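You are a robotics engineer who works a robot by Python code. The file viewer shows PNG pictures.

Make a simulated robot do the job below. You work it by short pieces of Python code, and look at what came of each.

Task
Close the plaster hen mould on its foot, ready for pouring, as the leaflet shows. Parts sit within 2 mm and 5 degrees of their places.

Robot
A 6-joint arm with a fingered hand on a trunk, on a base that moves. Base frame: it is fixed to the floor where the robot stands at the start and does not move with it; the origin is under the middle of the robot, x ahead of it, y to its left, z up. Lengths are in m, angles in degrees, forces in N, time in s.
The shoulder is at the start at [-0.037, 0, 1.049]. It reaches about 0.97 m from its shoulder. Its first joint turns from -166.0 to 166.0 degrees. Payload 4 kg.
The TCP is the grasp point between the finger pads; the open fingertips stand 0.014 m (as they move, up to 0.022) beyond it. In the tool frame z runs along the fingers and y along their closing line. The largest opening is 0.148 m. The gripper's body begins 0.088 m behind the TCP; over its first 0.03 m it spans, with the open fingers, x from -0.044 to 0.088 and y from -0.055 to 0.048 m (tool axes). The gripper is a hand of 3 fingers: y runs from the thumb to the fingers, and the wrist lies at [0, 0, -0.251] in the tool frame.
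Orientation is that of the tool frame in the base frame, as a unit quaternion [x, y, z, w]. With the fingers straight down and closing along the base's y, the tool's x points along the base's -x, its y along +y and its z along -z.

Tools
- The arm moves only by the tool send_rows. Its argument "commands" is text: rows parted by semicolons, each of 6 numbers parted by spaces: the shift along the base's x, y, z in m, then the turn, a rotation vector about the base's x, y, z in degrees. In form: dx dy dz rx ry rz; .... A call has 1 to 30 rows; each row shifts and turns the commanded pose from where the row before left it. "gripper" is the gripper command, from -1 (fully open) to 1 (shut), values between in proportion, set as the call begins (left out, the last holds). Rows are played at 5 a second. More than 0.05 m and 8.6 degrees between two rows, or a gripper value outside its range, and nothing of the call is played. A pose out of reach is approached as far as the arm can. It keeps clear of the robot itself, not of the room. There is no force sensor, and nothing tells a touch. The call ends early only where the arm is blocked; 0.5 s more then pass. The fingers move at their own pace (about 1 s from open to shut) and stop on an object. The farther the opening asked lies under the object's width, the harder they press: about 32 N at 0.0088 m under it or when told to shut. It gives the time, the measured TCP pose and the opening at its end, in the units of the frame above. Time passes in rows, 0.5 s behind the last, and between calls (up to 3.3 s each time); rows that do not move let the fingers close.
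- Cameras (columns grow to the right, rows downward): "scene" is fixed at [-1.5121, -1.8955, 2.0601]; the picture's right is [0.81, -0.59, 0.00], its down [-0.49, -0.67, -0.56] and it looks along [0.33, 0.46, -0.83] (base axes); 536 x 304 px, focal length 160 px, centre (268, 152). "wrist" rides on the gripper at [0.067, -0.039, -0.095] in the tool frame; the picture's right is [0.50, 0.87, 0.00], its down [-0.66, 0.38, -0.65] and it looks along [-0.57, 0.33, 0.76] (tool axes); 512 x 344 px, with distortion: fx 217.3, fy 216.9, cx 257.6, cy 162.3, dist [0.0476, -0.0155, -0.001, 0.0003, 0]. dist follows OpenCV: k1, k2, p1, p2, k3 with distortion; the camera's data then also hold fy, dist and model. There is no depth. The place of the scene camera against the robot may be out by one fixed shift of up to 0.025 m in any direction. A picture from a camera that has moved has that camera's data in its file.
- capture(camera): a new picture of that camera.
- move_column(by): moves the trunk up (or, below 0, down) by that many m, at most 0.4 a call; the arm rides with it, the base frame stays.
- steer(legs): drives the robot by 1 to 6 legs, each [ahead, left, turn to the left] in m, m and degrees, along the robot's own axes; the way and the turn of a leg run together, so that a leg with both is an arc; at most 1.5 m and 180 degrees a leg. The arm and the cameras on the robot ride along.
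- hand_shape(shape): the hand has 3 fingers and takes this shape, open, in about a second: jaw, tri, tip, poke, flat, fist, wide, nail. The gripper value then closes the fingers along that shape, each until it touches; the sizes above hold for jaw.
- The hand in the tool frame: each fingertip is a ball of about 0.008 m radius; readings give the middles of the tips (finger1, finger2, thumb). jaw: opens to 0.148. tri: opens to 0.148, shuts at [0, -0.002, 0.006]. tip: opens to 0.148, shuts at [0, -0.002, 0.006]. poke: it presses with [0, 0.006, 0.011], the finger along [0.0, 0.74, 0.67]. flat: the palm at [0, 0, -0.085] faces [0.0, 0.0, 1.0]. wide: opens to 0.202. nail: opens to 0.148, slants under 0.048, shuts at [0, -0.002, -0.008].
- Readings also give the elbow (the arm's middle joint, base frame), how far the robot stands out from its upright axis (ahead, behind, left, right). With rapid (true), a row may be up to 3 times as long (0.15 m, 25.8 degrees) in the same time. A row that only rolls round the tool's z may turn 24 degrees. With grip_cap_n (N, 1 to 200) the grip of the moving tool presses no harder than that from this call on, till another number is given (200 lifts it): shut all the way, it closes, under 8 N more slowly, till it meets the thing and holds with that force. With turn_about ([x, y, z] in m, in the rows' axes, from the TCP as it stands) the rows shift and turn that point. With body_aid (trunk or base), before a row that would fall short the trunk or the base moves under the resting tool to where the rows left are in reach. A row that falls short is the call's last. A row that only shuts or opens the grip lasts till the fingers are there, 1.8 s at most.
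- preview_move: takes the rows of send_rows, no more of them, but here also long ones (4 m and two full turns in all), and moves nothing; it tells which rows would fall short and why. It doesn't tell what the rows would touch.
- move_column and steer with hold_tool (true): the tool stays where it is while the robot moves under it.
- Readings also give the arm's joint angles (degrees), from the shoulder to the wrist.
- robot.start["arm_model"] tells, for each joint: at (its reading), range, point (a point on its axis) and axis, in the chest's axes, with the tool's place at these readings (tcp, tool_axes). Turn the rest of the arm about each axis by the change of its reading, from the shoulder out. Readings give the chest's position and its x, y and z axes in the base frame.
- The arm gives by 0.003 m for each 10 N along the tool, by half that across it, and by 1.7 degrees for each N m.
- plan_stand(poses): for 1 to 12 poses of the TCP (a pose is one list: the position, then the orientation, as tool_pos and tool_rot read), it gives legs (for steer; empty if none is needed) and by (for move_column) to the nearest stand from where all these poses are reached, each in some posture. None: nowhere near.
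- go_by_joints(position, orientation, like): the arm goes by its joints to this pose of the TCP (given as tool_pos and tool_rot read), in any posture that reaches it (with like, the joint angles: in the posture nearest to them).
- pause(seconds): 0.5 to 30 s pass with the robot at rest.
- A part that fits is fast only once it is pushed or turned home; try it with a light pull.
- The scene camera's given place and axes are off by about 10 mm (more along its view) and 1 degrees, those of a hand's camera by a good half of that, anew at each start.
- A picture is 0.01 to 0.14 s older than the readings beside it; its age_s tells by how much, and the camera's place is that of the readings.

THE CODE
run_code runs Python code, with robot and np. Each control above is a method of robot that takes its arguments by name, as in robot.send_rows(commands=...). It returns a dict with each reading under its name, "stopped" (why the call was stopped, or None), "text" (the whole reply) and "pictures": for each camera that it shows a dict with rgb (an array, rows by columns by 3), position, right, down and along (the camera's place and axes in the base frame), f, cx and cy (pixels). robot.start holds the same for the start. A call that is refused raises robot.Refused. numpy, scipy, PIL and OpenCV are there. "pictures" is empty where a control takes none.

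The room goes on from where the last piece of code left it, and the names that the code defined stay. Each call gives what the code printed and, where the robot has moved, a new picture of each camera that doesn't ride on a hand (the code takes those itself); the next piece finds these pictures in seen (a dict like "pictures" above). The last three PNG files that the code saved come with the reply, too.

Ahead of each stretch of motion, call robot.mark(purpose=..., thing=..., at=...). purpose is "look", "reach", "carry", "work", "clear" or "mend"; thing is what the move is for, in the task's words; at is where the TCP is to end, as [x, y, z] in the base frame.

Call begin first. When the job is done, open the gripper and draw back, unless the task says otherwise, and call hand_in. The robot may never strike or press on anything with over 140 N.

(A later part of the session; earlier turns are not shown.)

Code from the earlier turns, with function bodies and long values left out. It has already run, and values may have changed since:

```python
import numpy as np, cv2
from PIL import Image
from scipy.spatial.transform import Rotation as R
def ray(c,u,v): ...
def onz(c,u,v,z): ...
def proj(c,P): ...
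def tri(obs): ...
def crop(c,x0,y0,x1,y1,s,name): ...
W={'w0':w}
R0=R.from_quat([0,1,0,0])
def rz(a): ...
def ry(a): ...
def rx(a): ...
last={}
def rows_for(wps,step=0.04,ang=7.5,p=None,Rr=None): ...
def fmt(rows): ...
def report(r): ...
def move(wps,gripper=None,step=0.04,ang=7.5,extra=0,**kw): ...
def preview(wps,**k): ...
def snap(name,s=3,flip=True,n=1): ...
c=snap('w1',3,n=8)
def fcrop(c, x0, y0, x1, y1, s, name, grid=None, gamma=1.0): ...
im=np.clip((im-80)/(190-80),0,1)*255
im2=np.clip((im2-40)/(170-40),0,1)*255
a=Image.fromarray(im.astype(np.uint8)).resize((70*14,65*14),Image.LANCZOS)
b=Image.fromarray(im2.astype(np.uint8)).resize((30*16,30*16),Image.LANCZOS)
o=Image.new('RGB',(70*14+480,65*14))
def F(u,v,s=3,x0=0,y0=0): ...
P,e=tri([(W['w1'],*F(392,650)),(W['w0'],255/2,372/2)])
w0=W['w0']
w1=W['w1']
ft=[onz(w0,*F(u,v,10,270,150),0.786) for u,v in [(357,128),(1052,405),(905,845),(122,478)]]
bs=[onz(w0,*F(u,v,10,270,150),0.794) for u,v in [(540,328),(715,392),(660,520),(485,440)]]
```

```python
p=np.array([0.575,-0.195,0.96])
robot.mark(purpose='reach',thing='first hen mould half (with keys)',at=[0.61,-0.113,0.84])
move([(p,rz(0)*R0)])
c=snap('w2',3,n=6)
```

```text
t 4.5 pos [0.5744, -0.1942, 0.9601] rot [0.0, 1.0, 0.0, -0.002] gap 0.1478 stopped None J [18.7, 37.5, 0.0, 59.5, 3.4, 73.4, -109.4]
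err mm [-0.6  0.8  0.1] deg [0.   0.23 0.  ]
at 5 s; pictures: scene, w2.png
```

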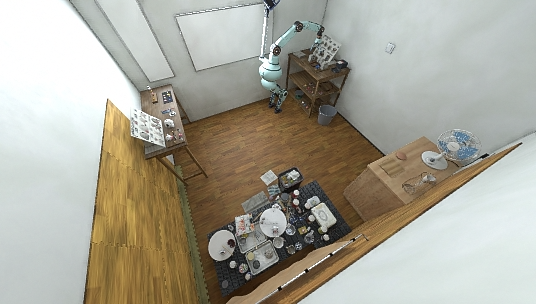

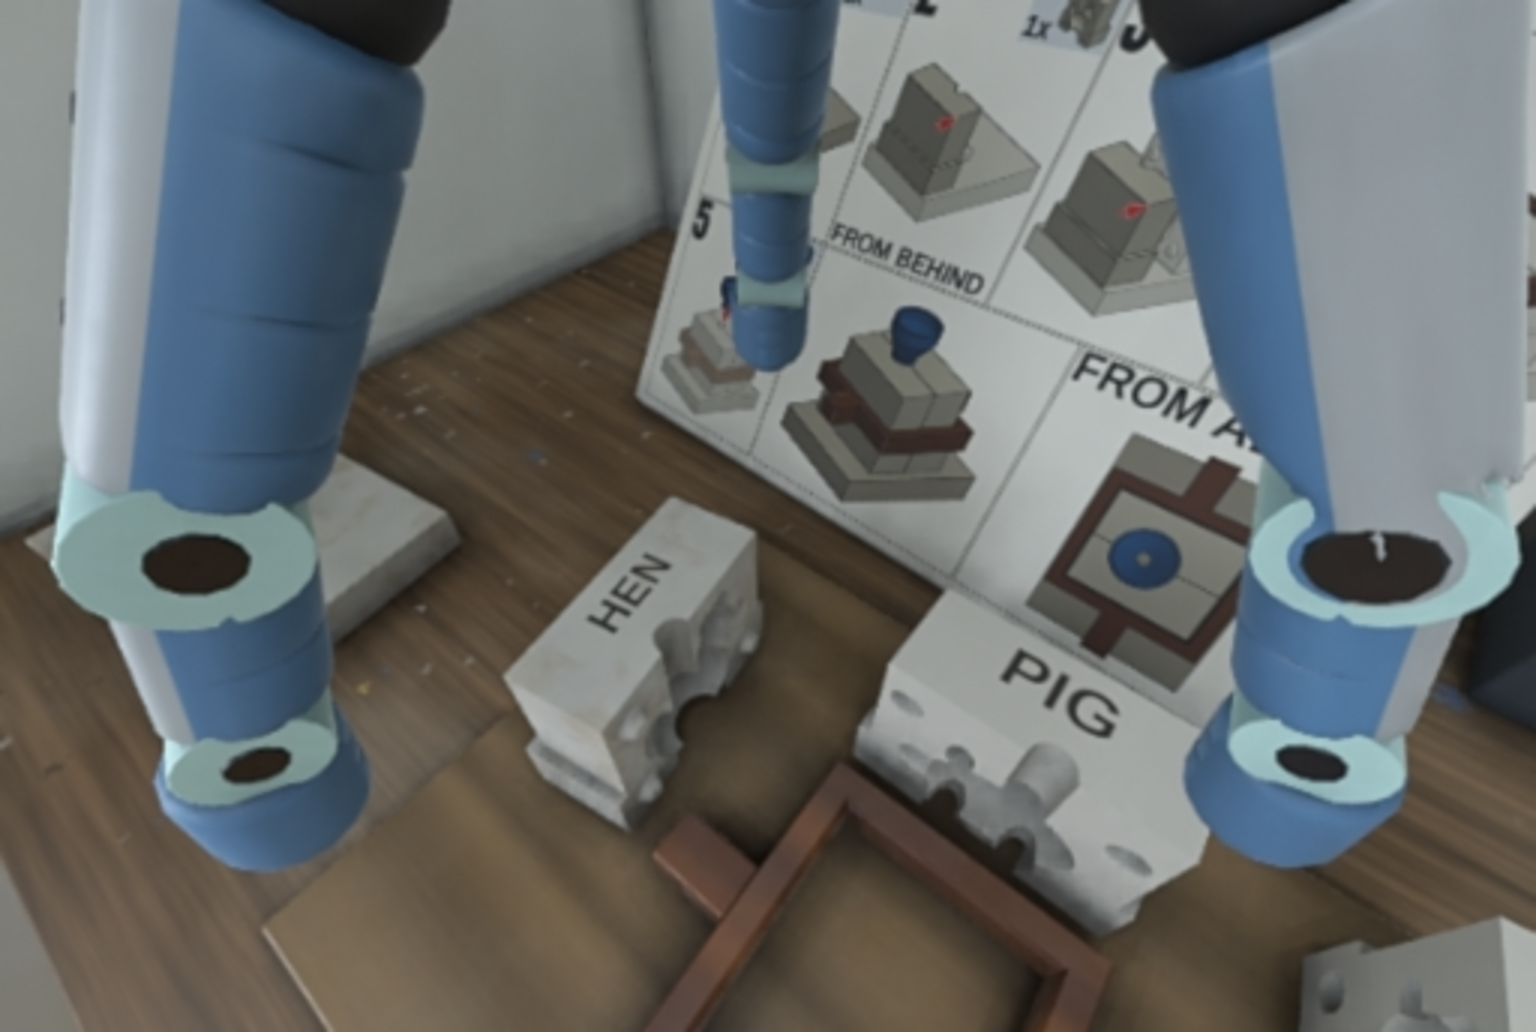

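```python
w2=W['w2']
fcrop(w2,160,158,265,285,9,'a.png',gamma=0.9)
fcrop(w2,205,235,385,344,7,'b.png',gamma=0.7)
fcrop(w2,280,0,400,110,9,'c.png',gamma=1.0)
print(tri([(w2,*F(675,498)),(w1,*F(586,730))]))
print(tri([(w2,*F(755,533)),(w1,*F(695,716))]))
print(tri([(w2,*F(505,677)),(w0,*F(428,645,10,440,170))]))
print(tri([(w2,*F(447,512)),(w1,*F(225,918)),(w0,*F(1052,405,10,270,150))]))
print(tri([(w2,*F(462,540)),(w1,*F(260,945))]))
print('ring',tri([(w2,*F(843,763)),(w1,*F(866,884))]))
print('ring',tri([(w2,*F(1110,968)),(w1,*F(1140,897))]))
```

```text
(array([ 0.66075094, -0.10096556,  0.85091275]), [array([ 0.1, -0.3]), array([-0. ,  0.4])])
(array([ 0.65738006, -0.14393625,  0.8561364 ]), [array([-0.1,  0.1]), array([-0. , -0.2])])
(array([ 0.56043338, -0.10082681,  0.85331096]), [array([-0.2,  1.4]), array([-0.2, -1. ])])
(array([0.63765339, 0.04627781, 0.78737018]), [array([0.5, 0.7]), array([-0.8,  1. ]), array([ 0.1, -0.8])])
(array([0.63549649, 0.0432207 , 0.76432857]), [array([ 0.3, -0.4]), array([-0.2,  0.8])])
ring (array([ 0.61689982, -0.2093958 ,  0.78677765]), [array([ 0.1, -0.3]), array([0.1, 0.4])])
ring (array([ 0.59766404, -0.31660608,  0.79156687]), [array([-0. ,  0.1]), array([-0. , -0.1])])
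at 5 s; pictures: a.png, b.png, c.png
```

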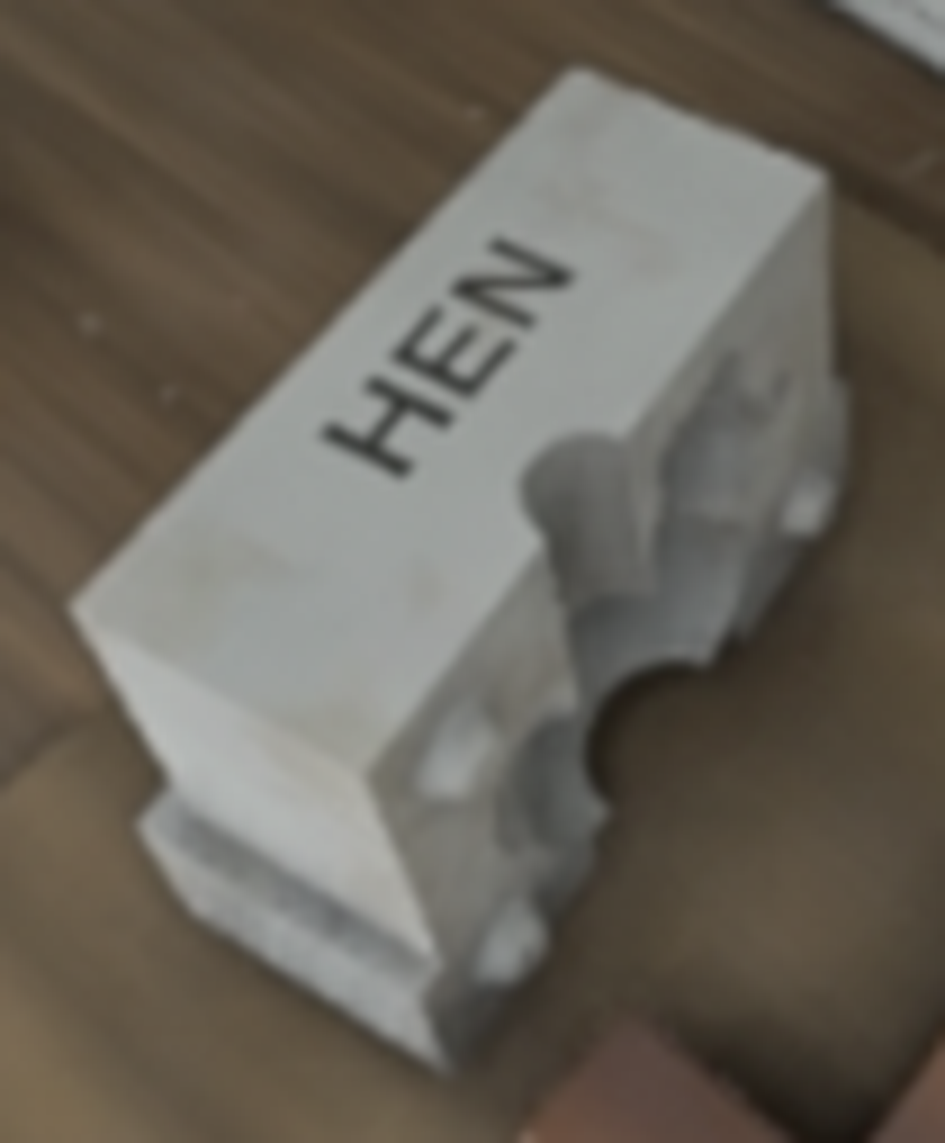

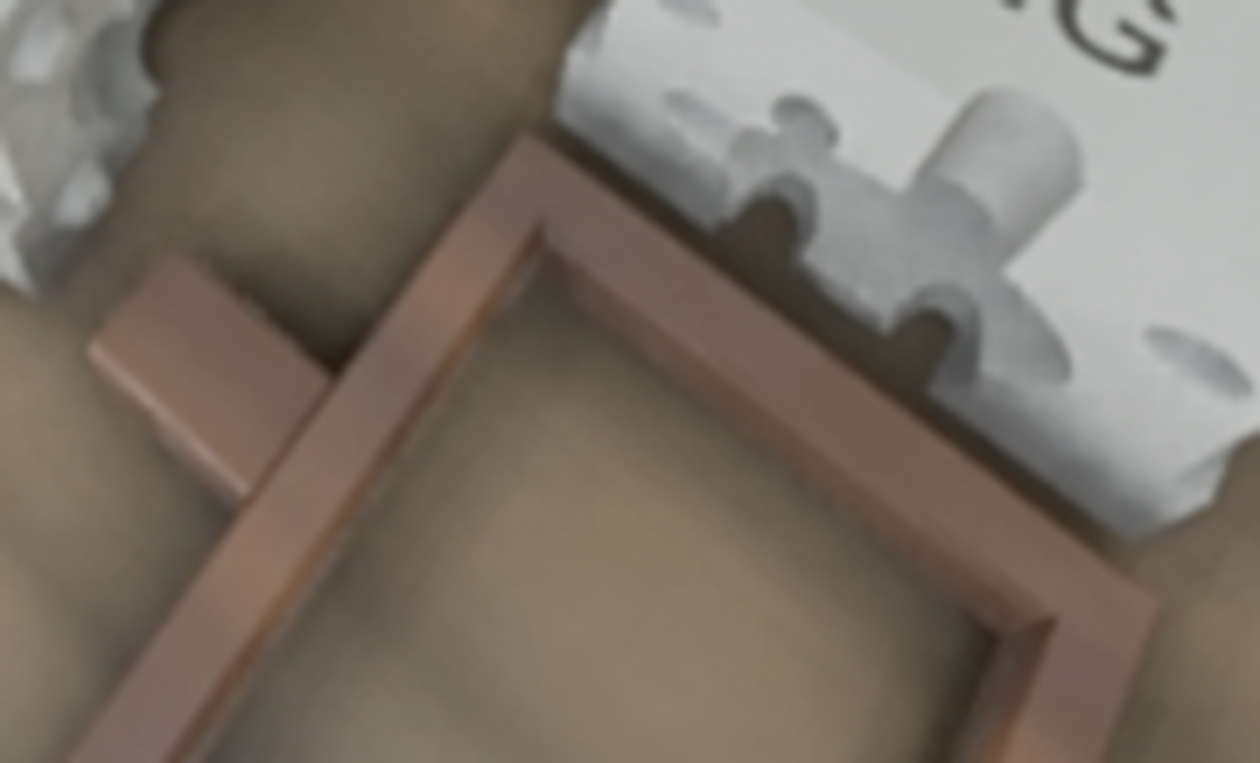

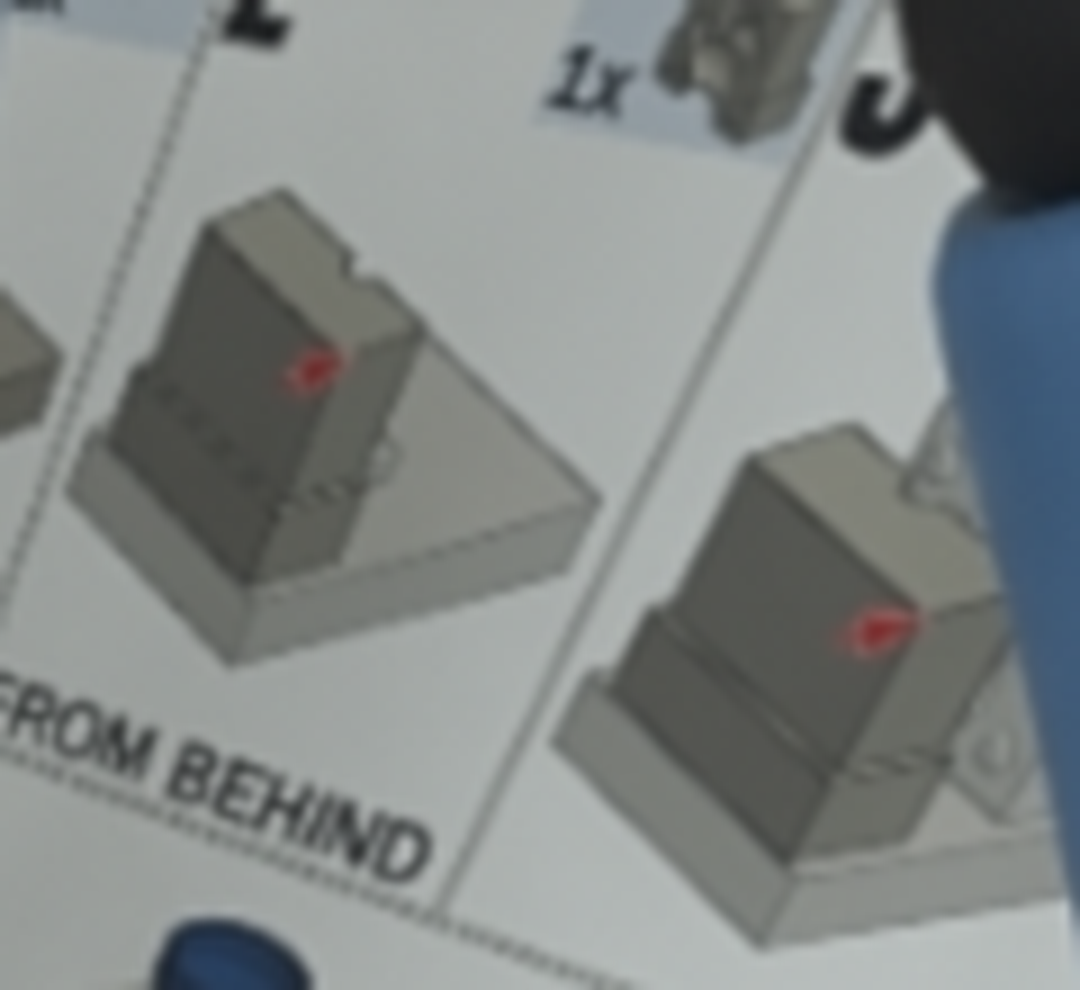

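```python
from scipy.optimize import least_squares
from scipy.ndimage import map_coordinates, gaussian_filter
PR={}  # params
PR.update(cx=0,cy=0,cz=0,crx=0,cry=0,crz=0)
SIG=dict(cx=.005,cy=.005,cz=.005,crx=.6,cry=.6,crz=.6)
def cam(name,P=None):
    P=PR if P is None else P
    c=W[name]; A=np.array([c['right'],c['down'],c['along']]).T
    U,_,Vt=np.linalg.svd(A); A=U@Vt
    pos=np.array(c['position'])+A@np.array([P['cx'],P['cy'],P['cz']])
    A=A@R.from_rotvec([P['crx'],P['cry'],P['crz']],degrees=True).as_matrix()
    g=lambda k:P.get(name+'_'+k,0.)
    pos=pos+np.array([g('x'),g('y'),g('z')])
    A=R.from_rotvec([g('rx'),g('ry'),g('rz')],degrees=True).as_matrix()@A
    d=dict(c); d.update(position=pos,right=A[:,0],down=A[:,1],along=A[:,2]); return d
def box_edges(lo,hi,tag):
    E=[];b=[lo,hi]
    for ax in range(3):
        o=[i for i in range(3) if i!=ax]
        for i in (0,1):
            for j in (0,1):
                a=np.zeros(3);a[o[0]]=b[i][o[0]];a[o[1]]=b[j][o[1]];a[ax]=lo[ax];e=a.copy();e[ax]=hi[ax]
                nm=tag+':'+'xyz'[o[0]]+'-+'[i]+'xyz'[o[1]]+'-+'[j]
                E.append((nm,a,e))
    return E
def shape(kind,P):
    # returns boxes (lo,hi) and edges in the part's own frame
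    if kind=='foot':
        a,b,h=P['fa'],P['fb'],P['fh']
        B=[((-a,-b,-h),(a,b,0))]; E=box_edges(*map(np.array,B[0]),'f')
        ba,bb,bh=P['ba'],P['bb'],P['bh']
        B.append(((-ba,-bb,0),(ba,bb,bh)))
        for s in (-1,1):
            E.append(('b:x%sz+'%'-+'[s>0],np.array([s*ba,-bb*.7,bh]),np.array([s*ba,bb*.7,bh])))
            E.append(('b:y%sz+'%'-+'[s>0],np.array([-ba*.7,s*bb,bh]),np.array([ba*.7,s*bb,bh])))
        return B,E
    if kind in('K','S'):
        # origin: bottom, middle of the parting face; K body on +y, S body on -y
        a,t,h,e,sh=P['ha'],P['ht'],P['hh'],P['he'],P['hs']
        if kind=='K': B=[((-a,0,sh),(a,t,h)),((-a-e,0,0),(a+e,t+e,sh))]
        else: B=[((-a,-t,sh),(a,0,h)),((-a-e,-t-e,0),(a+e,0,sh))]
        f='y-' if kind=='K' else 'y+'
        E=[x for x in box_edges(*map(np.array,B[0]),'u') if 'z-' not in x[0]]+[x for x in box_edges(*map(np.array,B[1]),'l') if x[0]!='l:'+f+'z+']
        E2=[]
        for nm,p,q in E:
            if nm=='u:'+f+'z+':
                E2+=[(nm,p,np.array([-0.024,0,h])),(nm,np.array([0.005,0,h]),q)]
            elif nm=='l:'+f+'z-':
                E2+=[(nm,p,np.array([-0.026,0,0])),(nm,np.array([0.026,0,0]),q)]
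            else: E2.append((nm,p,q))
        return B,E2
    if kind=='ring':
        a,b,ia,ib,h,tw,tl=[P[k] for k in('ra','rb','ria','rib','rh','rtw','rtl')]
        B=[((-a,-b,0),(-ia,b,h)),((ia,-b,0),(a,b,h)),((-a,-b,0),(a,-ib,h)),((-a,ib,0),(a,b,h)),((-tw,b,0),(tw,tl,h)),((-tw,-tl,0),(tw,-b,h))]
        E=[]
        for nm,p,q in box_edges(np.array([-a,-b,0]),np.array([a,b,h]),'o'):
            if nm[2]=='y':
                m1=p.copy();m1[0]=-tw-.001;m2=p.copy();m2[0]=tw+.001;E+=[(nm,p,m1),(nm,m2,q)]
            else:E.append((nm,p,q))
        E+=[x for x in box_edges(np.array([-ia,-ib,0]),np.array([ia,ib,h]),'i') if 'z+' in x[0]]
        E+=[x for x in box_edges(*map(np.array,B[4]),'t') if 'y-' not in x[0]]+[x for x in box_edges(*map(np.array,B[5]),'s') if 'y+' not in x[0]]
        return B,E
OBJ={} # instance -> (kind, frame)  frame None = world, or 'tool'
def pose(o,view,P):
    g=lambda k:P.get(o+'_'+k,0.)
    t=np.array([g('x'),g('y'),g('z')]); Q=R.from_euler('xyz',[g('rx'),g('ry'),g('rz')],degrees=True)
    if OBJ[o][1]=='tool':
        c=W[view]; T=toolR(view,P)*R0.inv()
        return toolP(view,P)+T.apply(t),T*Q
    return t,Q
CAMOFF=np.array([0.067,-0.039,-0.095])
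def mount():
    c=W['w0'];A=np.array([c['right'],c['down'],c['along']]).T;U,_,Vt=np.linalg.svd(A);A=U@Vt
    return A
def toolR(view,P):
    c=W[view];A=np.array([c['right'],c['down'],c['along']]).T;U,_,Vt=np.linalg.svd(A);A=U@Vt
    g=lambda k:P.get(view+'_'+k,0.)
    return R.from_rotvec([g('rx'),g('ry'),g('rz')],degrees=True)*R.from_matrix(A@MNT.T)
def toolP(view,P):
    g=lambda k:P.get(view+'_'+k,0.)
    return np.array(W[view]['position'])+np.array([g('x'),g('y'),g('z')])-toolR(view,P).apply(MOFF)
W['w0']['tool_pos']=np.array(robot.start['tool_pos']);W['w0']['tool_rot']=np.array(robot.start['tool_rot'])
ms=[];mo=[]
for n in('w0','w1','w2'):
    c=W[n];A=np.array([c['right'],c['down'],c['along']]).T;T=R.from_quat(c['tool_rot'])
    ms.append(T.inv()*R.from_matrix(A)); mo.append(T.inv().apply(c['position']-c['tool_pos']))
MNT=R.concatenate(ms).mean().as_matrix(); MOFF=np.mean(mo,0); print(MNT.round(4),np.round(mo,4))
VIEW={} # view -> dict(objs=[...], skip={obj:[names]}, mask=array)
def polymask(polys,s=3):
    m=np.zeros((344*s,512*s),np.uint8)
    for p in polys: cv2.fillPoly(m,[np.array(p,np.int32)],1)
    m=cv2.resize(m,(512,344),interpolation=cv2.INTER_NEAREST)[::-1,::-1]
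    return cv2.dilate(np.ascontiguousarray(m),np.ones((7,7),np.uint8))
OPEN=polymask([[(75,0),(450,0),(420,130),(325,520),(335,690),(373,770),(350,840),(270,872),(180,840),(155,780),(105,620),(52,560)],[(712,0),(840,0),(808,350),(770,372),(735,350)],[(1140,0),(1536,0),(1520,560),(1457,625),(1405,810),(1350,860),(1280,868),(1185,800),(1185,760),(1230,690),(1255,470),(1200,340),(1152,90)]])
def hit(o,d,B):
    # o (3,), d (N,3) segment end offsets; True where the segment crosses a box
    out=np.zeros(len(d),bool)
    for lo,hi in B:
        lo=np.array(lo)+3e-4;hi=np.array(hi)-3e-4
        with np.errstate(divide='ignore',invalid='ignore'):
            t1=(lo-o)/d;t2=(hi-o)/d
        tn=np.minimum(t1,t2).max(1);tf=np.maximum(t1,t2).min(1)
        out|=(tn<tf)&(tn<1)&(tf>0)
    return out
def samples(view,o,P,margin=2.5):
    c=cam(view,P);t,Q=pose(o,view,P);B,E=shape(OBJ[o][0],P);V=VIEW[view];out=[]
    oth=[(pose(k,view,P),shape(OBJ[k][0],P)[0]) for k in V['objs']]
    for ei,(nm,a,b) in enumerate(E):
        if nm in V.get('skip',{}).get(o,()):continue
        on=V.get('only',{}).get(o)
        if on is not None and nm not in on: continue
        A=t+Q.apply(a);Bb=t+Q.apply(b)
        s=np.linspace(0,1,200);X=A+np.outer(s,Bb-A)
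        rel=X-c['position'];dep=rel@c['along'];ok=dep>0.45*np.linalg.norm(rel,axis=1)
        if ok.sum()<3: continue
        uv=proj(c,X);ok&=(uv[:,0]>4)&(uv[:,0]<507)&(uv[:,1]>4)&(uv[:,1]<339)
        for (tt,QQ),BB in oth:
            oo=QQ.inv().apply(c['position']-tt);ok&=~hit(oo,QQ.inv().apply(X-tt)-oo,BB)
        ui=np.clip(uv.round().astype(int),0,[511,343]);ok&=V['mask'][ui[:,1],ui[:,0]]==0
        L=np.r_[0,np.cumsum(np.linalg.norm(np.diff(uv,axis=0),axis=1))]
        bad=np.r_[L[~ok],0,L[-1]];lastL=-9
        for i in np.where(ok)[0]:
            if np.abs(bad-L[i]).min()>margin and L[i]-lastL>=1.5:
                tg=uv[min(i+1,199)]-uv[max(i-1,0)];tg/=np.linalg.norm(tg)
                out.append((ei,s[i],uv[i],tg,nm));lastL=L[i]
    return out
def measure(view,smp,rng=2.0,thr=3.0):
    c=W[view]
    if 'f32' not in c:c['f32']=[gaussian_filter(c['rgb'][...,k].astype(float),0.5) for k in range(3)]
    res=[];ks=np.arange(-rng-.5,rng+.51,0.25)
    for ei,s,uv,tg,nm in smp:
        n=np.array([-tg[1],tg[0]])
        pts=uv+ks[:,None,None]*n+np.array([-1,0,1])[None,:,None]*tg
        pr=np.array([cv2.remap(im.astype(np.float32),pts[...,0].astype(np.float32),pts[...,1].astype(np.float32),cv2.INTER_CUBIC).mean(1) for im in c['f32']])
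        g=np.linalg.norm(pr[:,4:]-pr[:,:-4],axis=0)/np.sqrt(3);kk=ks[2:-2];i=np.argmax(g)
        if i==0 or i==len(g)-1 or g[i]<thr:continue
        dd=(g[i-1]-g[i+1])/(2*(g[i-1]-2*g[i]+g[i+1]))*0.25
        res.append((ei,s,uv+(kk[i]+dd)*n,n,min(1,g[i]/15),nm))
    return res
def fit(pairs,free,rngs=(3,2,1.5),verbose=True,viewsig=(0.0003,0.05),fix=None):
    free=list(free)
    P0={k:PR.get(k,0.) for k in free}
    def sig(k):
        if k in SIG:return SIG[k]
        if k.split('_')[0] in W: return viewsig[1] if '_r' in k else viewsig[0]
        return 5. if k.split('_')[-1] in('rx','ry','rz') else 0.02
    sg=np.array([sig(k) for k in free]);mu=np.array([0. if (k in('cx','cy','cz','crx','cry','crz') or k.split('_')[0] in W) else P0[k] for k in free])
    for rng in rngs:
        M={}
        for v,o in pairs:
            m=measure(v,samples(v,o,PR),rng)
            if m:M[v,o]=[np.array([x[i] for x in m]) for i in range(6)]
        def res(x,det=False):
            P=dict(PR);P.update(zip(free,x*sg))
            if fix:fix(P)
            out={};cs={v:cam(v,P) for v in set(k[0] for k in M)};sh={}
            for (v,o),(ei,s,uv,n,wt,nm) in M.items():
                kd=OBJ[o][0]
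                if kd not in sh:
                    E=shape(kd,P)[1];sh[kd]=(np.array([e[1] for e in E]),np.array([e[2] for e in E]))
                A,B=sh[kd];t,Q=pose(o,v,P);X=t+Q.apply(A[ei]+s[:,None]*(B[ei]-A[ei]))
                out[v,o]=((proj(cs[v],X)-uv)*n).sum(1)*(1 if det else wt)
            if det:return out
            r=np.concatenate(list(out.values()))/0.35
            r=np.sign(r)*np.sqrt(np.log1p(r*r))*0.5
            return np.r_[r,x-mu/sg]
        sol=least_squares(res,np.array([PR.get(k,0.) for k in free])/sg,diff_step=None,x_scale='jac',max_nfev=40)
        PR.update(zip(free,sol.x*sg))
        if fix:fix(PR)
    sd=np.sqrt(np.diag(np.linalg.inv(sol.jac.T@sol.jac)))*sg
    print(' '.join('%s=%.4f(%.4f)'%(k,PR[k],s) for k,s in zip(free,sd) if k.split('_')[0] not in W))
    if verbose:
        for k,r in res(sol.x,True).items():
            nm=M[k][5];print(k,'n',len(r),'mad %.2f'%np.median(np.abs(r)),' '.join('%s %.1f'%(e,np.median(r[nm==e])) for e in sorted(set(nm)) if abs(np.median(r[nm==e]))>0.35))
def overlay(view,name,box=None,s=None,objs=None,gamma=0.85,pts=None):
    c=W[view];allp=[]
    for o in objs or VIEW[view]['objs']: allp+=[x[2] for x in samples(view,o,PR,0.3)]
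    allp=np.array([511,343])-np.array(allp)
    if box is None:
        lo=np.maximum(allp.min(0)-12,0).astype(int);hi=np.minimum(allp.max(0)+12,[512,344]).astype(int);box=(*lo,*hi)
    x0,y0,x1,y1=box;s=s or int(min(1500/(x1-x0),1100/(y1-y0),12))
    im=np.ascontiguousarray(c['rgb'][::-1,::-1]);im=(255*(im/255.)**gamma).astype(np.uint8)
    im=np.array(Image.fromarray(im[y0:y1,x0:x1]).resize(((x1-x0)*s,(y1-y0)*s),Image.BICUBIC))
    for u,v in allp: cv2.circle(im,(int(round((u-x0+.5)*s-.5)),int(round((v-y0+.5)*s-.5))),1,(255,0,0),-1)
    if pts is not None:
        for u,v in np.array([511,343])-proj(cam(view),pts): cv2.circle(im,(int(round((u-x0+.5)*s-.5)),int(round((v-y0+.5)*s-.5))),2,(0,255,0),-1)
    Image.fromarray(im).save(name);print(name,view,[int(b) for b in box],s)
PR.update(fa=.065,fb=.0845,fh=.024,ba=.02,bb=.02,bh=.008,ha=.05,ht=.042,hh=.09,he=.004,hs=.03)
PR.update(F0_x=.579,F0_y=.133,F0_z=.787,F0_rz=-2,K0_x=.609,K0_y=-.1435,K0_z=.765,K0_rz=0)
OBJ.update(F0=('foot',None),K0=('K',None))
for v in('w0','w1','w2'):VIEW[v]=dict(objs=['F0','K0'],mask=OPEN)
overlay('w0','a.png');overlay('w1','b.png');overlay('w2','c.png')
```

```text
[[ 0.5002 -0.6549 -0.5665]
 [ 0.8659  0.3791  0.3264]
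 [ 0.001  -0.6538  0.7567]] [[ 0.0682 -0.039  -0.0958]
 [ 0.0676 -0.0403 -0.0955]
 [ 0.0687 -0.0405 -0.0944]]
a.png w0 [268, 150, 512, 283] 6
b.png w1 [0, 226, 247, 344] 6
c.png w2 [0, 139, 265, 289] 5
at 5 s; pictures: a.png, b.png, c.png
```

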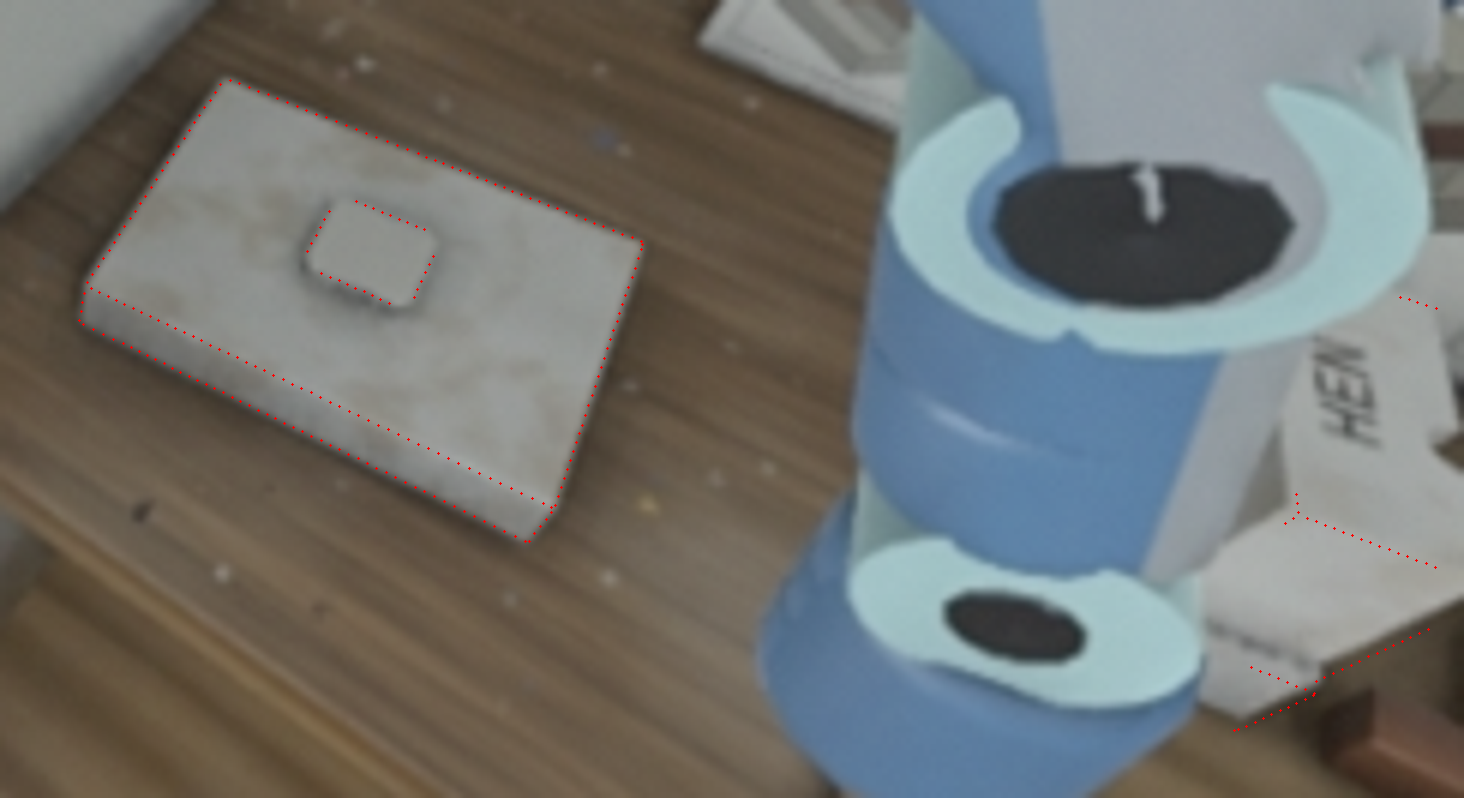

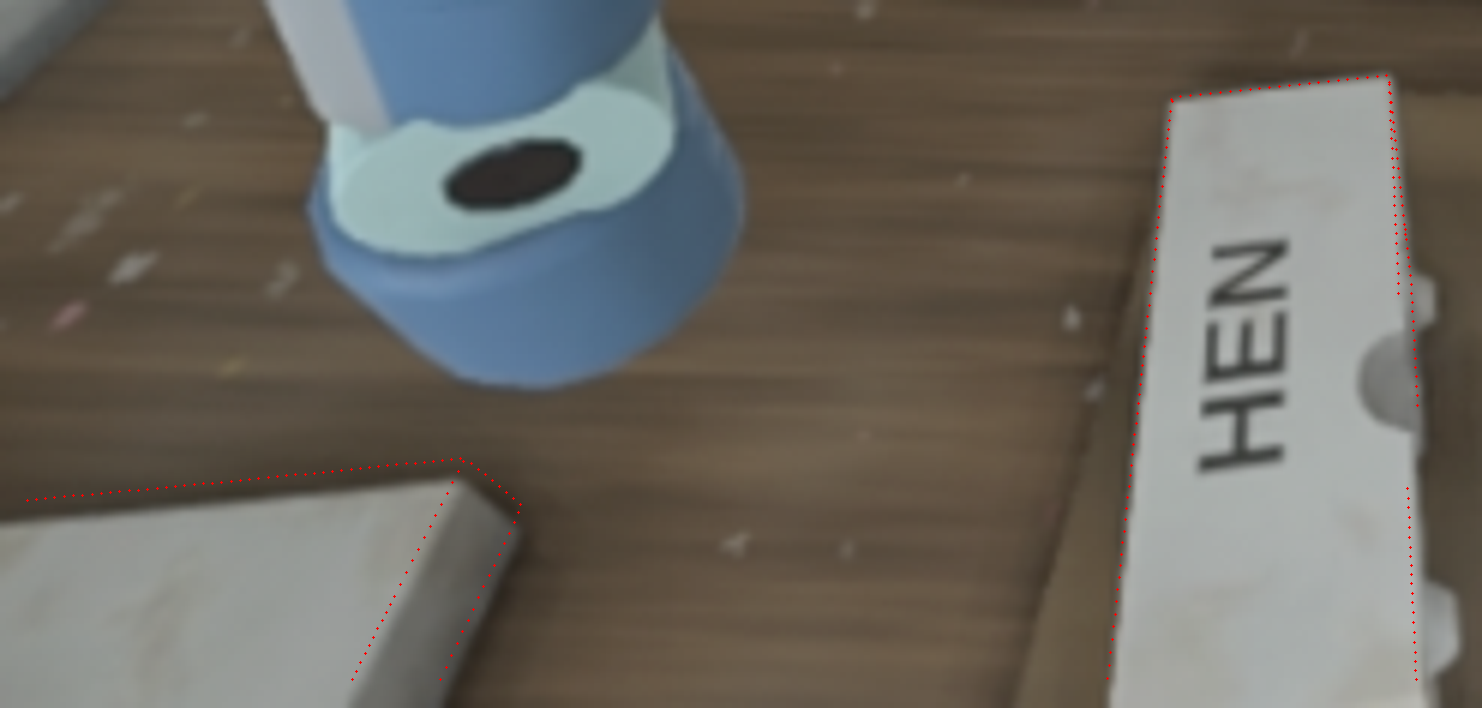

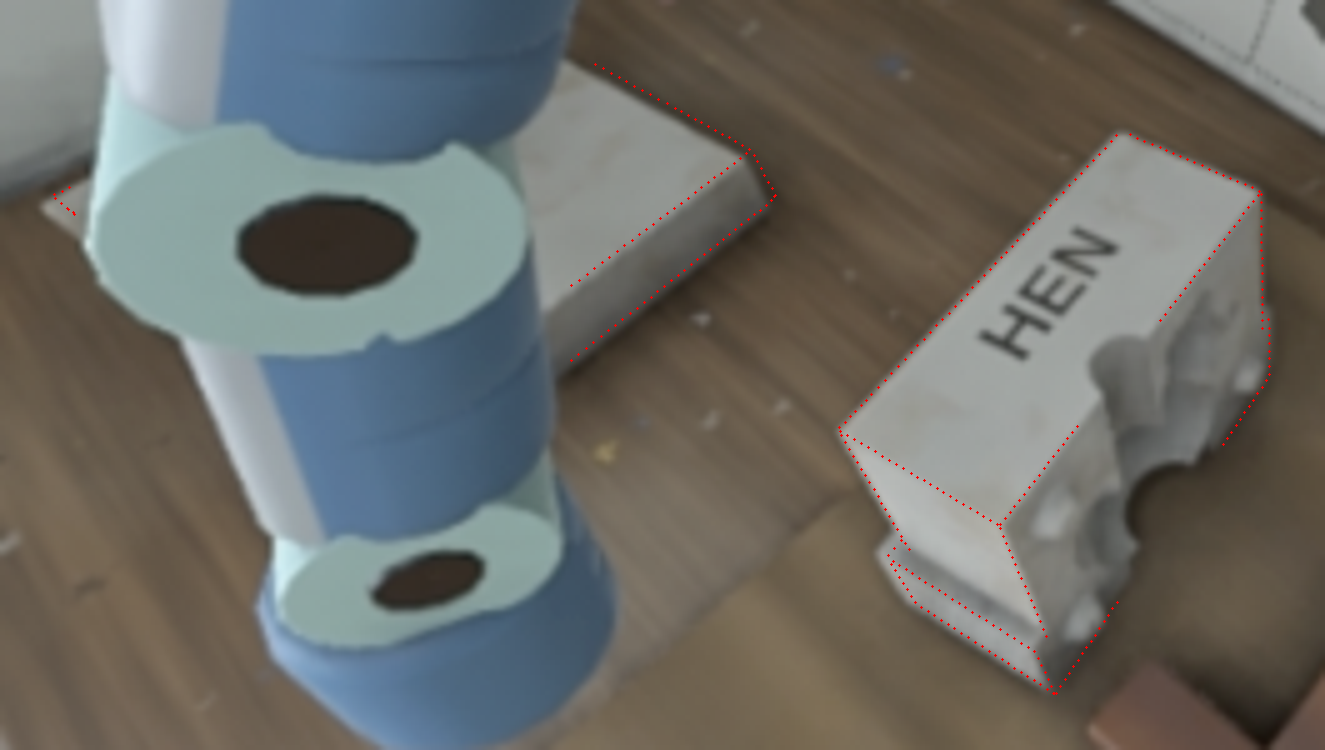

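```python
import inspect
_shape0=shape
def shape(kind,P):
    if kind in('K','S'):
        a,t,h,e,sh,e2=P['ha'],P['ht'],P['hh'],P['he'],P['hs'],P['he2']
        if kind=='K': B=[((-a,0,sh),(a,t,h)),((-a-e,0,0),(a+e,t+e2,sh))]
        else: B=[((-a,-t,sh),(a,0,h)),((-a-e,-t-e2,0),(a+e,0,sh))]
        f='y-' if kind=='K' else 'y+'
        E=[x for x in box_edges(*map(np.array,B[0]),'u') if 'z-' not in x[0]]+[x for x in box_edges(*map(np.array,B[1]),'l') if x[0]!='l:'+f+'z+']
        E2=[]
        for nm,p,q in E:
            if nm=='u:'+f+'z+':
                E2+=[(nm,p,np.array([-0.024,0,h])),(nm,np.array([0.005,0,h]),q)]
            elif nm=='l:'+f+'z-':
                E2+=[(nm,p,np.array([-0.026,0,0])),(nm,np.array([0.026,0,0]),q)]
            else: E2.append((nm,p,q))
        return B,E2
    return _shape0(kind,P)
PR['he2']=0.006;PR['he']=0.005
CAMP=['cx','cy','cz','crx','cry','crz']
def vp(*vs): return [v+'_'+k for v in vs for k in('x','y','z','rx','ry','rz')]
def op(o,full=False): return [o+'_'+k for k in(('x','y','z','rx','ry','rz') if full else('x','y','z','rz'))]
VIEW['w0']['skip']={'K0':['u:x-z+','u:x+z+','l:x-z+'],'F0':['f:x-z+']}
VIEW['w1']['skip']={'K0':['u:x+y-','l:y-z-','l:x+y-','u:y-z+']}
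VIEW['w2']['skip']={'K0':['l:y-z-']}
PR['F0_x']=0.576
pairs=[(v,o) for v in('w0','w1','w2') for o in('F0','K0')]
fit(pairs,CAMP+op('F0')+op('K0')+['fa','fb','fh','ha','ht','hh','he','he2','hs','ba','bb','bh']+vp('w0','w1','w2'),rngs=(5,4,3,2,1.5))
overlay('w0','a.png');overlay('w1','b.png');overlay('w2','c.png')
```

```text
cx=0.0012(0.0017) cy=0.0004(0.0035) cz=0.0010(0.0034) crx=-0.1067(0.2080) cry=-0.4124(0.1131) crz=0.4330(0.1245) F0_x=0.5791(0.0018) F0_y=0.1313(0.0018) F0_z=0.7880(0.0047) F0_rz=-2.6386(0.2313) K0_x=0.6095(0.0011) K0_y=-0.1441(0.0017) K0_z=0.7662(0.0136) K0_rz=-0.0734(0.1714) fa=0.0648(0.0003) fb=0.0847(0.0002) fh=0.0241(0.0003) ha=0.0495(0.0004) ht=0.0418(0.0004) hh=0.0908(0.0135) he=0.0039(0.0023) he2=0.0064(0.0069) hs=0.0002(0.0016) ba=0.0195(0.0008) bb=0.0195(0.0007) bh=0.0077(0.0009)
('w0', 'F0') n 159 mad 0.06 f:x-y+ -0.4
('w0', 'K0') n 12 mad 0.05 
('w1', 'F0') n 79 mad 0.05 
('w1', 'K0') n 72 mad 0.07 
('w2', 'F0') n 79 mad 0.05 
('w2', 'K0') n 204 mad 0.05 
a.png w0 [268, 150, 512, 281] 6
b.png w1 [0, 226, 242, 344] 6
c.png w2 [0, 141, 264, 289] 5
at 5 s; pictures: a.png, b.png, c.png
```

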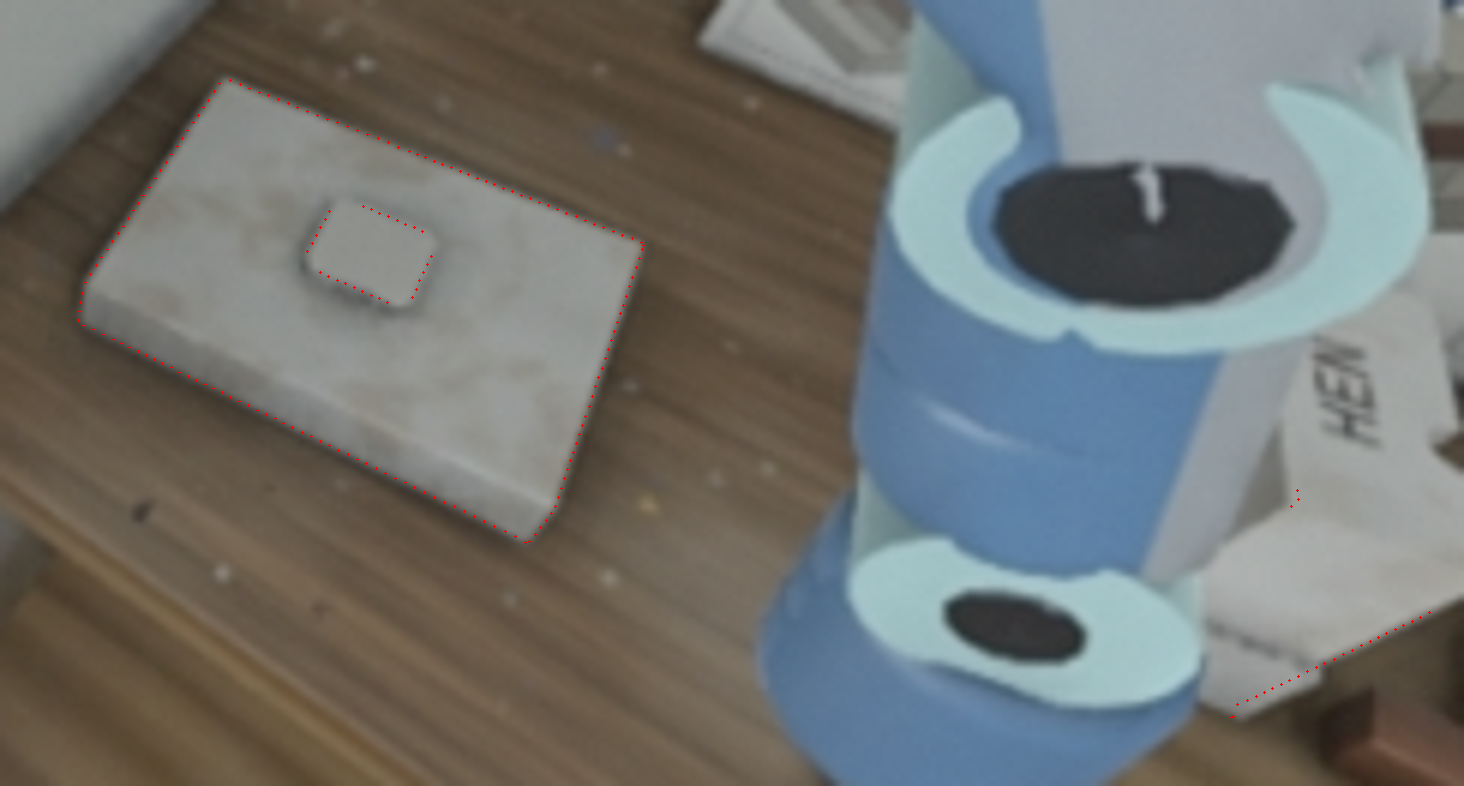

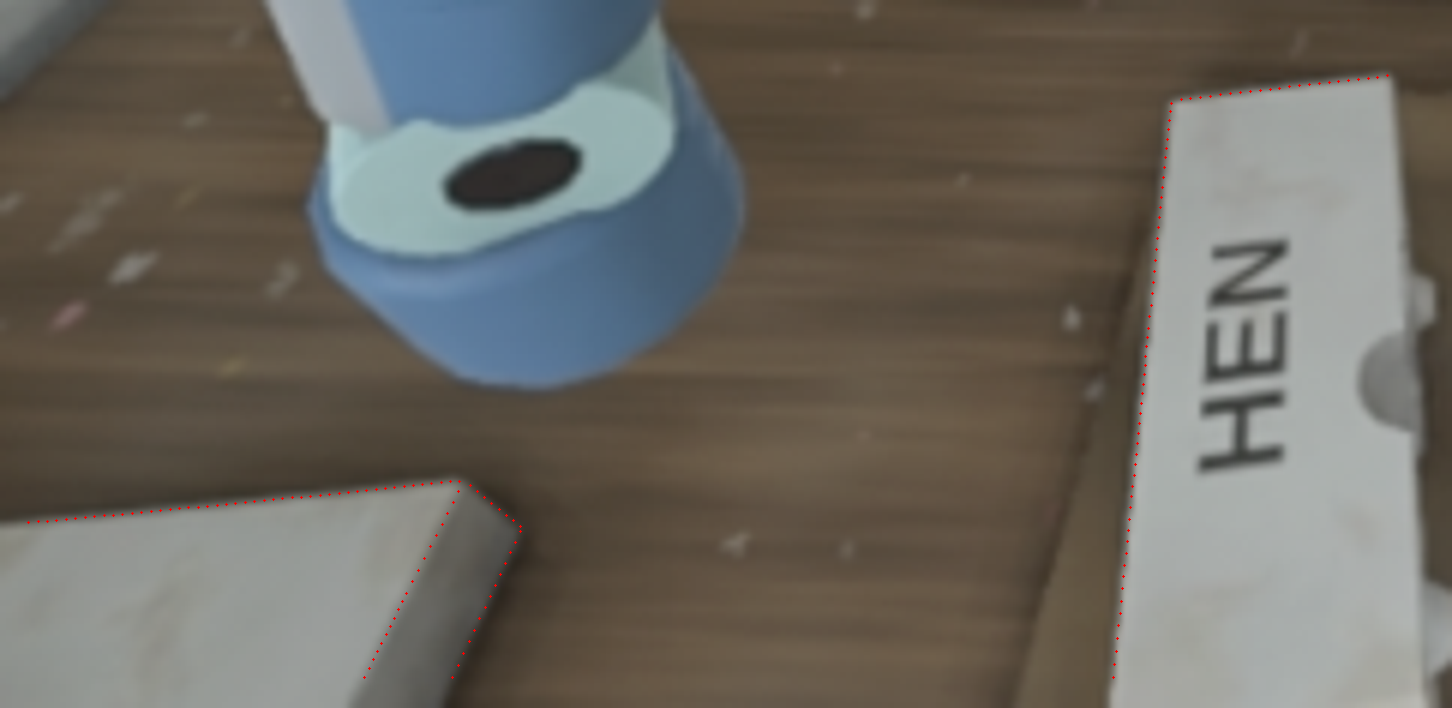

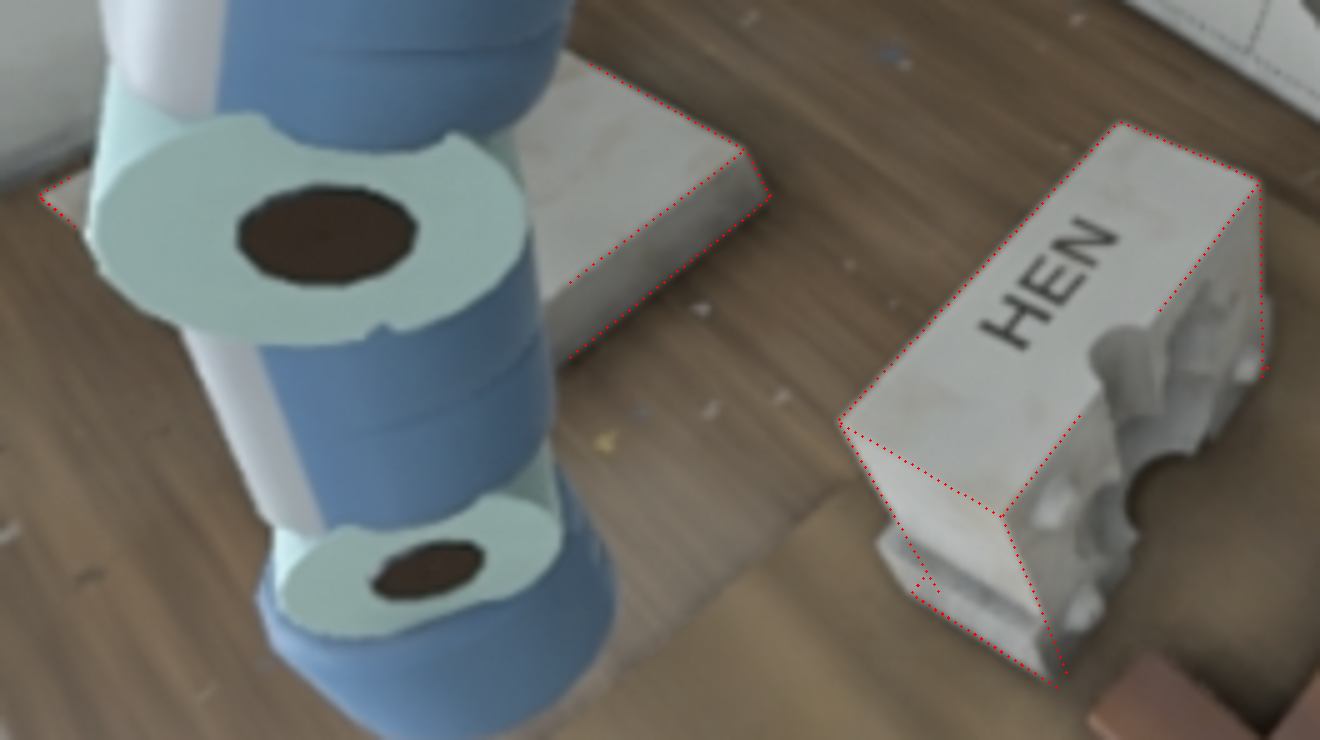

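```python
PR.update(hs=0.03,he=0.005,he2=0.006);SIG.update(hs=0.002,he=0.001,he2=0.001,hh=0.003)
VIEW['w2']['skip']={'K0':['l:y-z-','l:x-z+']}
fit(pairs,CAMP+op('F0')+op('K0')+['fa','fb','fh','ha','ht','hh','he','he2','hs','ba','bb','bh']+vp('w0','w1','w2'),rngs=(2,1.5,1.5))
overlay('w2','c.png',objs=['K0'])
def onplane(c,u,v,p0,n):
    d=ray(c,u,v);p=np.array(c['position']);return p+d*((np.array(p0)-p)@n)/(d@n)
t,Q=pose('K0','w2',PR);c2=cam('w2')
loc=lambda X:(Q.inv().apply(X-t)*1000).round(1)
for n,(u,v) in dict(spr1=(540,535),spr2=(628,436),spr3=(570,608),spr4=(652,590),cav1=(610,808),cav2=(712,665),cav3=(745,640),cav4=(592,860),head=(730,352)).items():
    print(n,loc(onplane(c2,*F(u,v,9,160,158),t,Q.apply([0,1,0]))))
for n,(u,v) in dict(k1=(470,755),k2=(525,945),k3=(822,505)).items():
    print(n,loc(onplane(c2,*F(u,v,9,160,158),t+Q.apply([0,-0.003,0]),Q.apply([0,1,0]))))
print('sprue back',loc(onz(c2,*F(535,455,9,160,158),t[2]+PR['hh'])))
```

```text
cx=0.0011(0.0016) cy=0.0005(0.0035) cz=0.0011(0.0034) crx=-0.0630(0.2098) cry=-0.3892(0.1105) crz=0.4116(0.1237) F0_x=0.5788(0.0018) F0_y=0.1313(0.0018) F0_z=0.7877(0.0047) F0_rz=-2.5814(0.2308) K0_x=0.6095(0.0011) K0_y=-0.1441(0.0017) K0_z=0.7692(0.0050) K0_rz=-0.0659(0.1712) fa=0.0648(0.0003) fb=0.0847(0.0002) fh=0.0241(0.0003) ha=0.0495(0.0004) ht=0.0418(0.0004) hh=0.0875(0.0017) he=0.0046(0.0003) he2=0.0063(0.0008) hs=0.0302(0.0016) ba=0.0194(0.0008) bb=0.0195(0.0007) bh=0.0077(0.0009)
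('w0', 'F0') n 159 mad 0.06 f:x-y+ -0.4
('w0', 'K0') n 18 mad 0.06 
('w1', 'F0') n 79 mad 0.04 
('w1', 'K0') n 72 mad 0.08 
('w2', 'F0') n 79 mad 0.06 f:x-y+ 0.4
('w2', 'K0') n 186 mad 0.06 
c.png w2 [155, 152, 265, 289] 8
spr1 [-17.   -0.   89.5]
spr2 [ 0.7  0.  86.9]
spr3 [-14.7  -0.   69.2]
spr4 [ 1.  -0.  49.6]
cav1 [-15.2   0.   11.7]
cav2 [12.4  0.   9.3]
cav3 [21.6 -0.   2.3]
cav4 [-20.9  -0.    5.1]
head [23.4 -0.  77.4]
k1 [-37.9  -3.   74.3]
k2 [-38.8  -3.   18.3]
k3 [41.3 -3.  17.5]
sprue back [-7.3  7.9 87.5]
at 5 s; pictures: c.png
```

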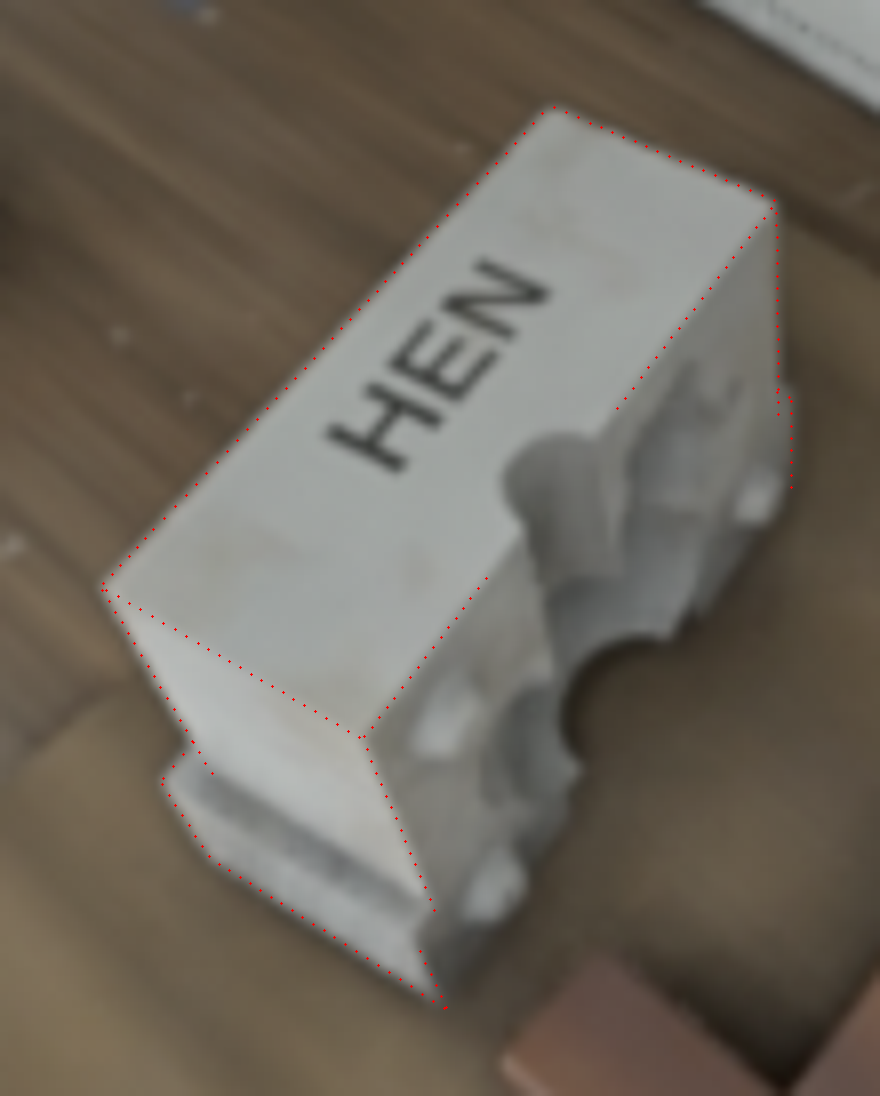

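```python
pg=np.array([0.6095+0.007,-0.1441+0.0305,0.895])
move([(pg,rz(0)*R0)],gripper=-0.35,step=0.03)
print(last['r']['fingertips'])
c=snap('w3',3,n=6)
```

```text
t 5.8 pos [0.6139, -0.1117, 0.8938] rot [0.002, 1.0, -0.001, -0.001] gap 0.0992 stopped None J [10.2, 44.3, 0.0, 57.0, 1.8, 68.8, -100.5]
err mm [-2.6  1.9 -1.2] deg [-0.11  0.11 -0.23]
[[0.0478, 0.0275, 0.006], [-0.0473, 0.0277, 0.0057], [-0.0008, -0.0585, 0.0065]]
at 6 s; pictures: scene, w3.png
```

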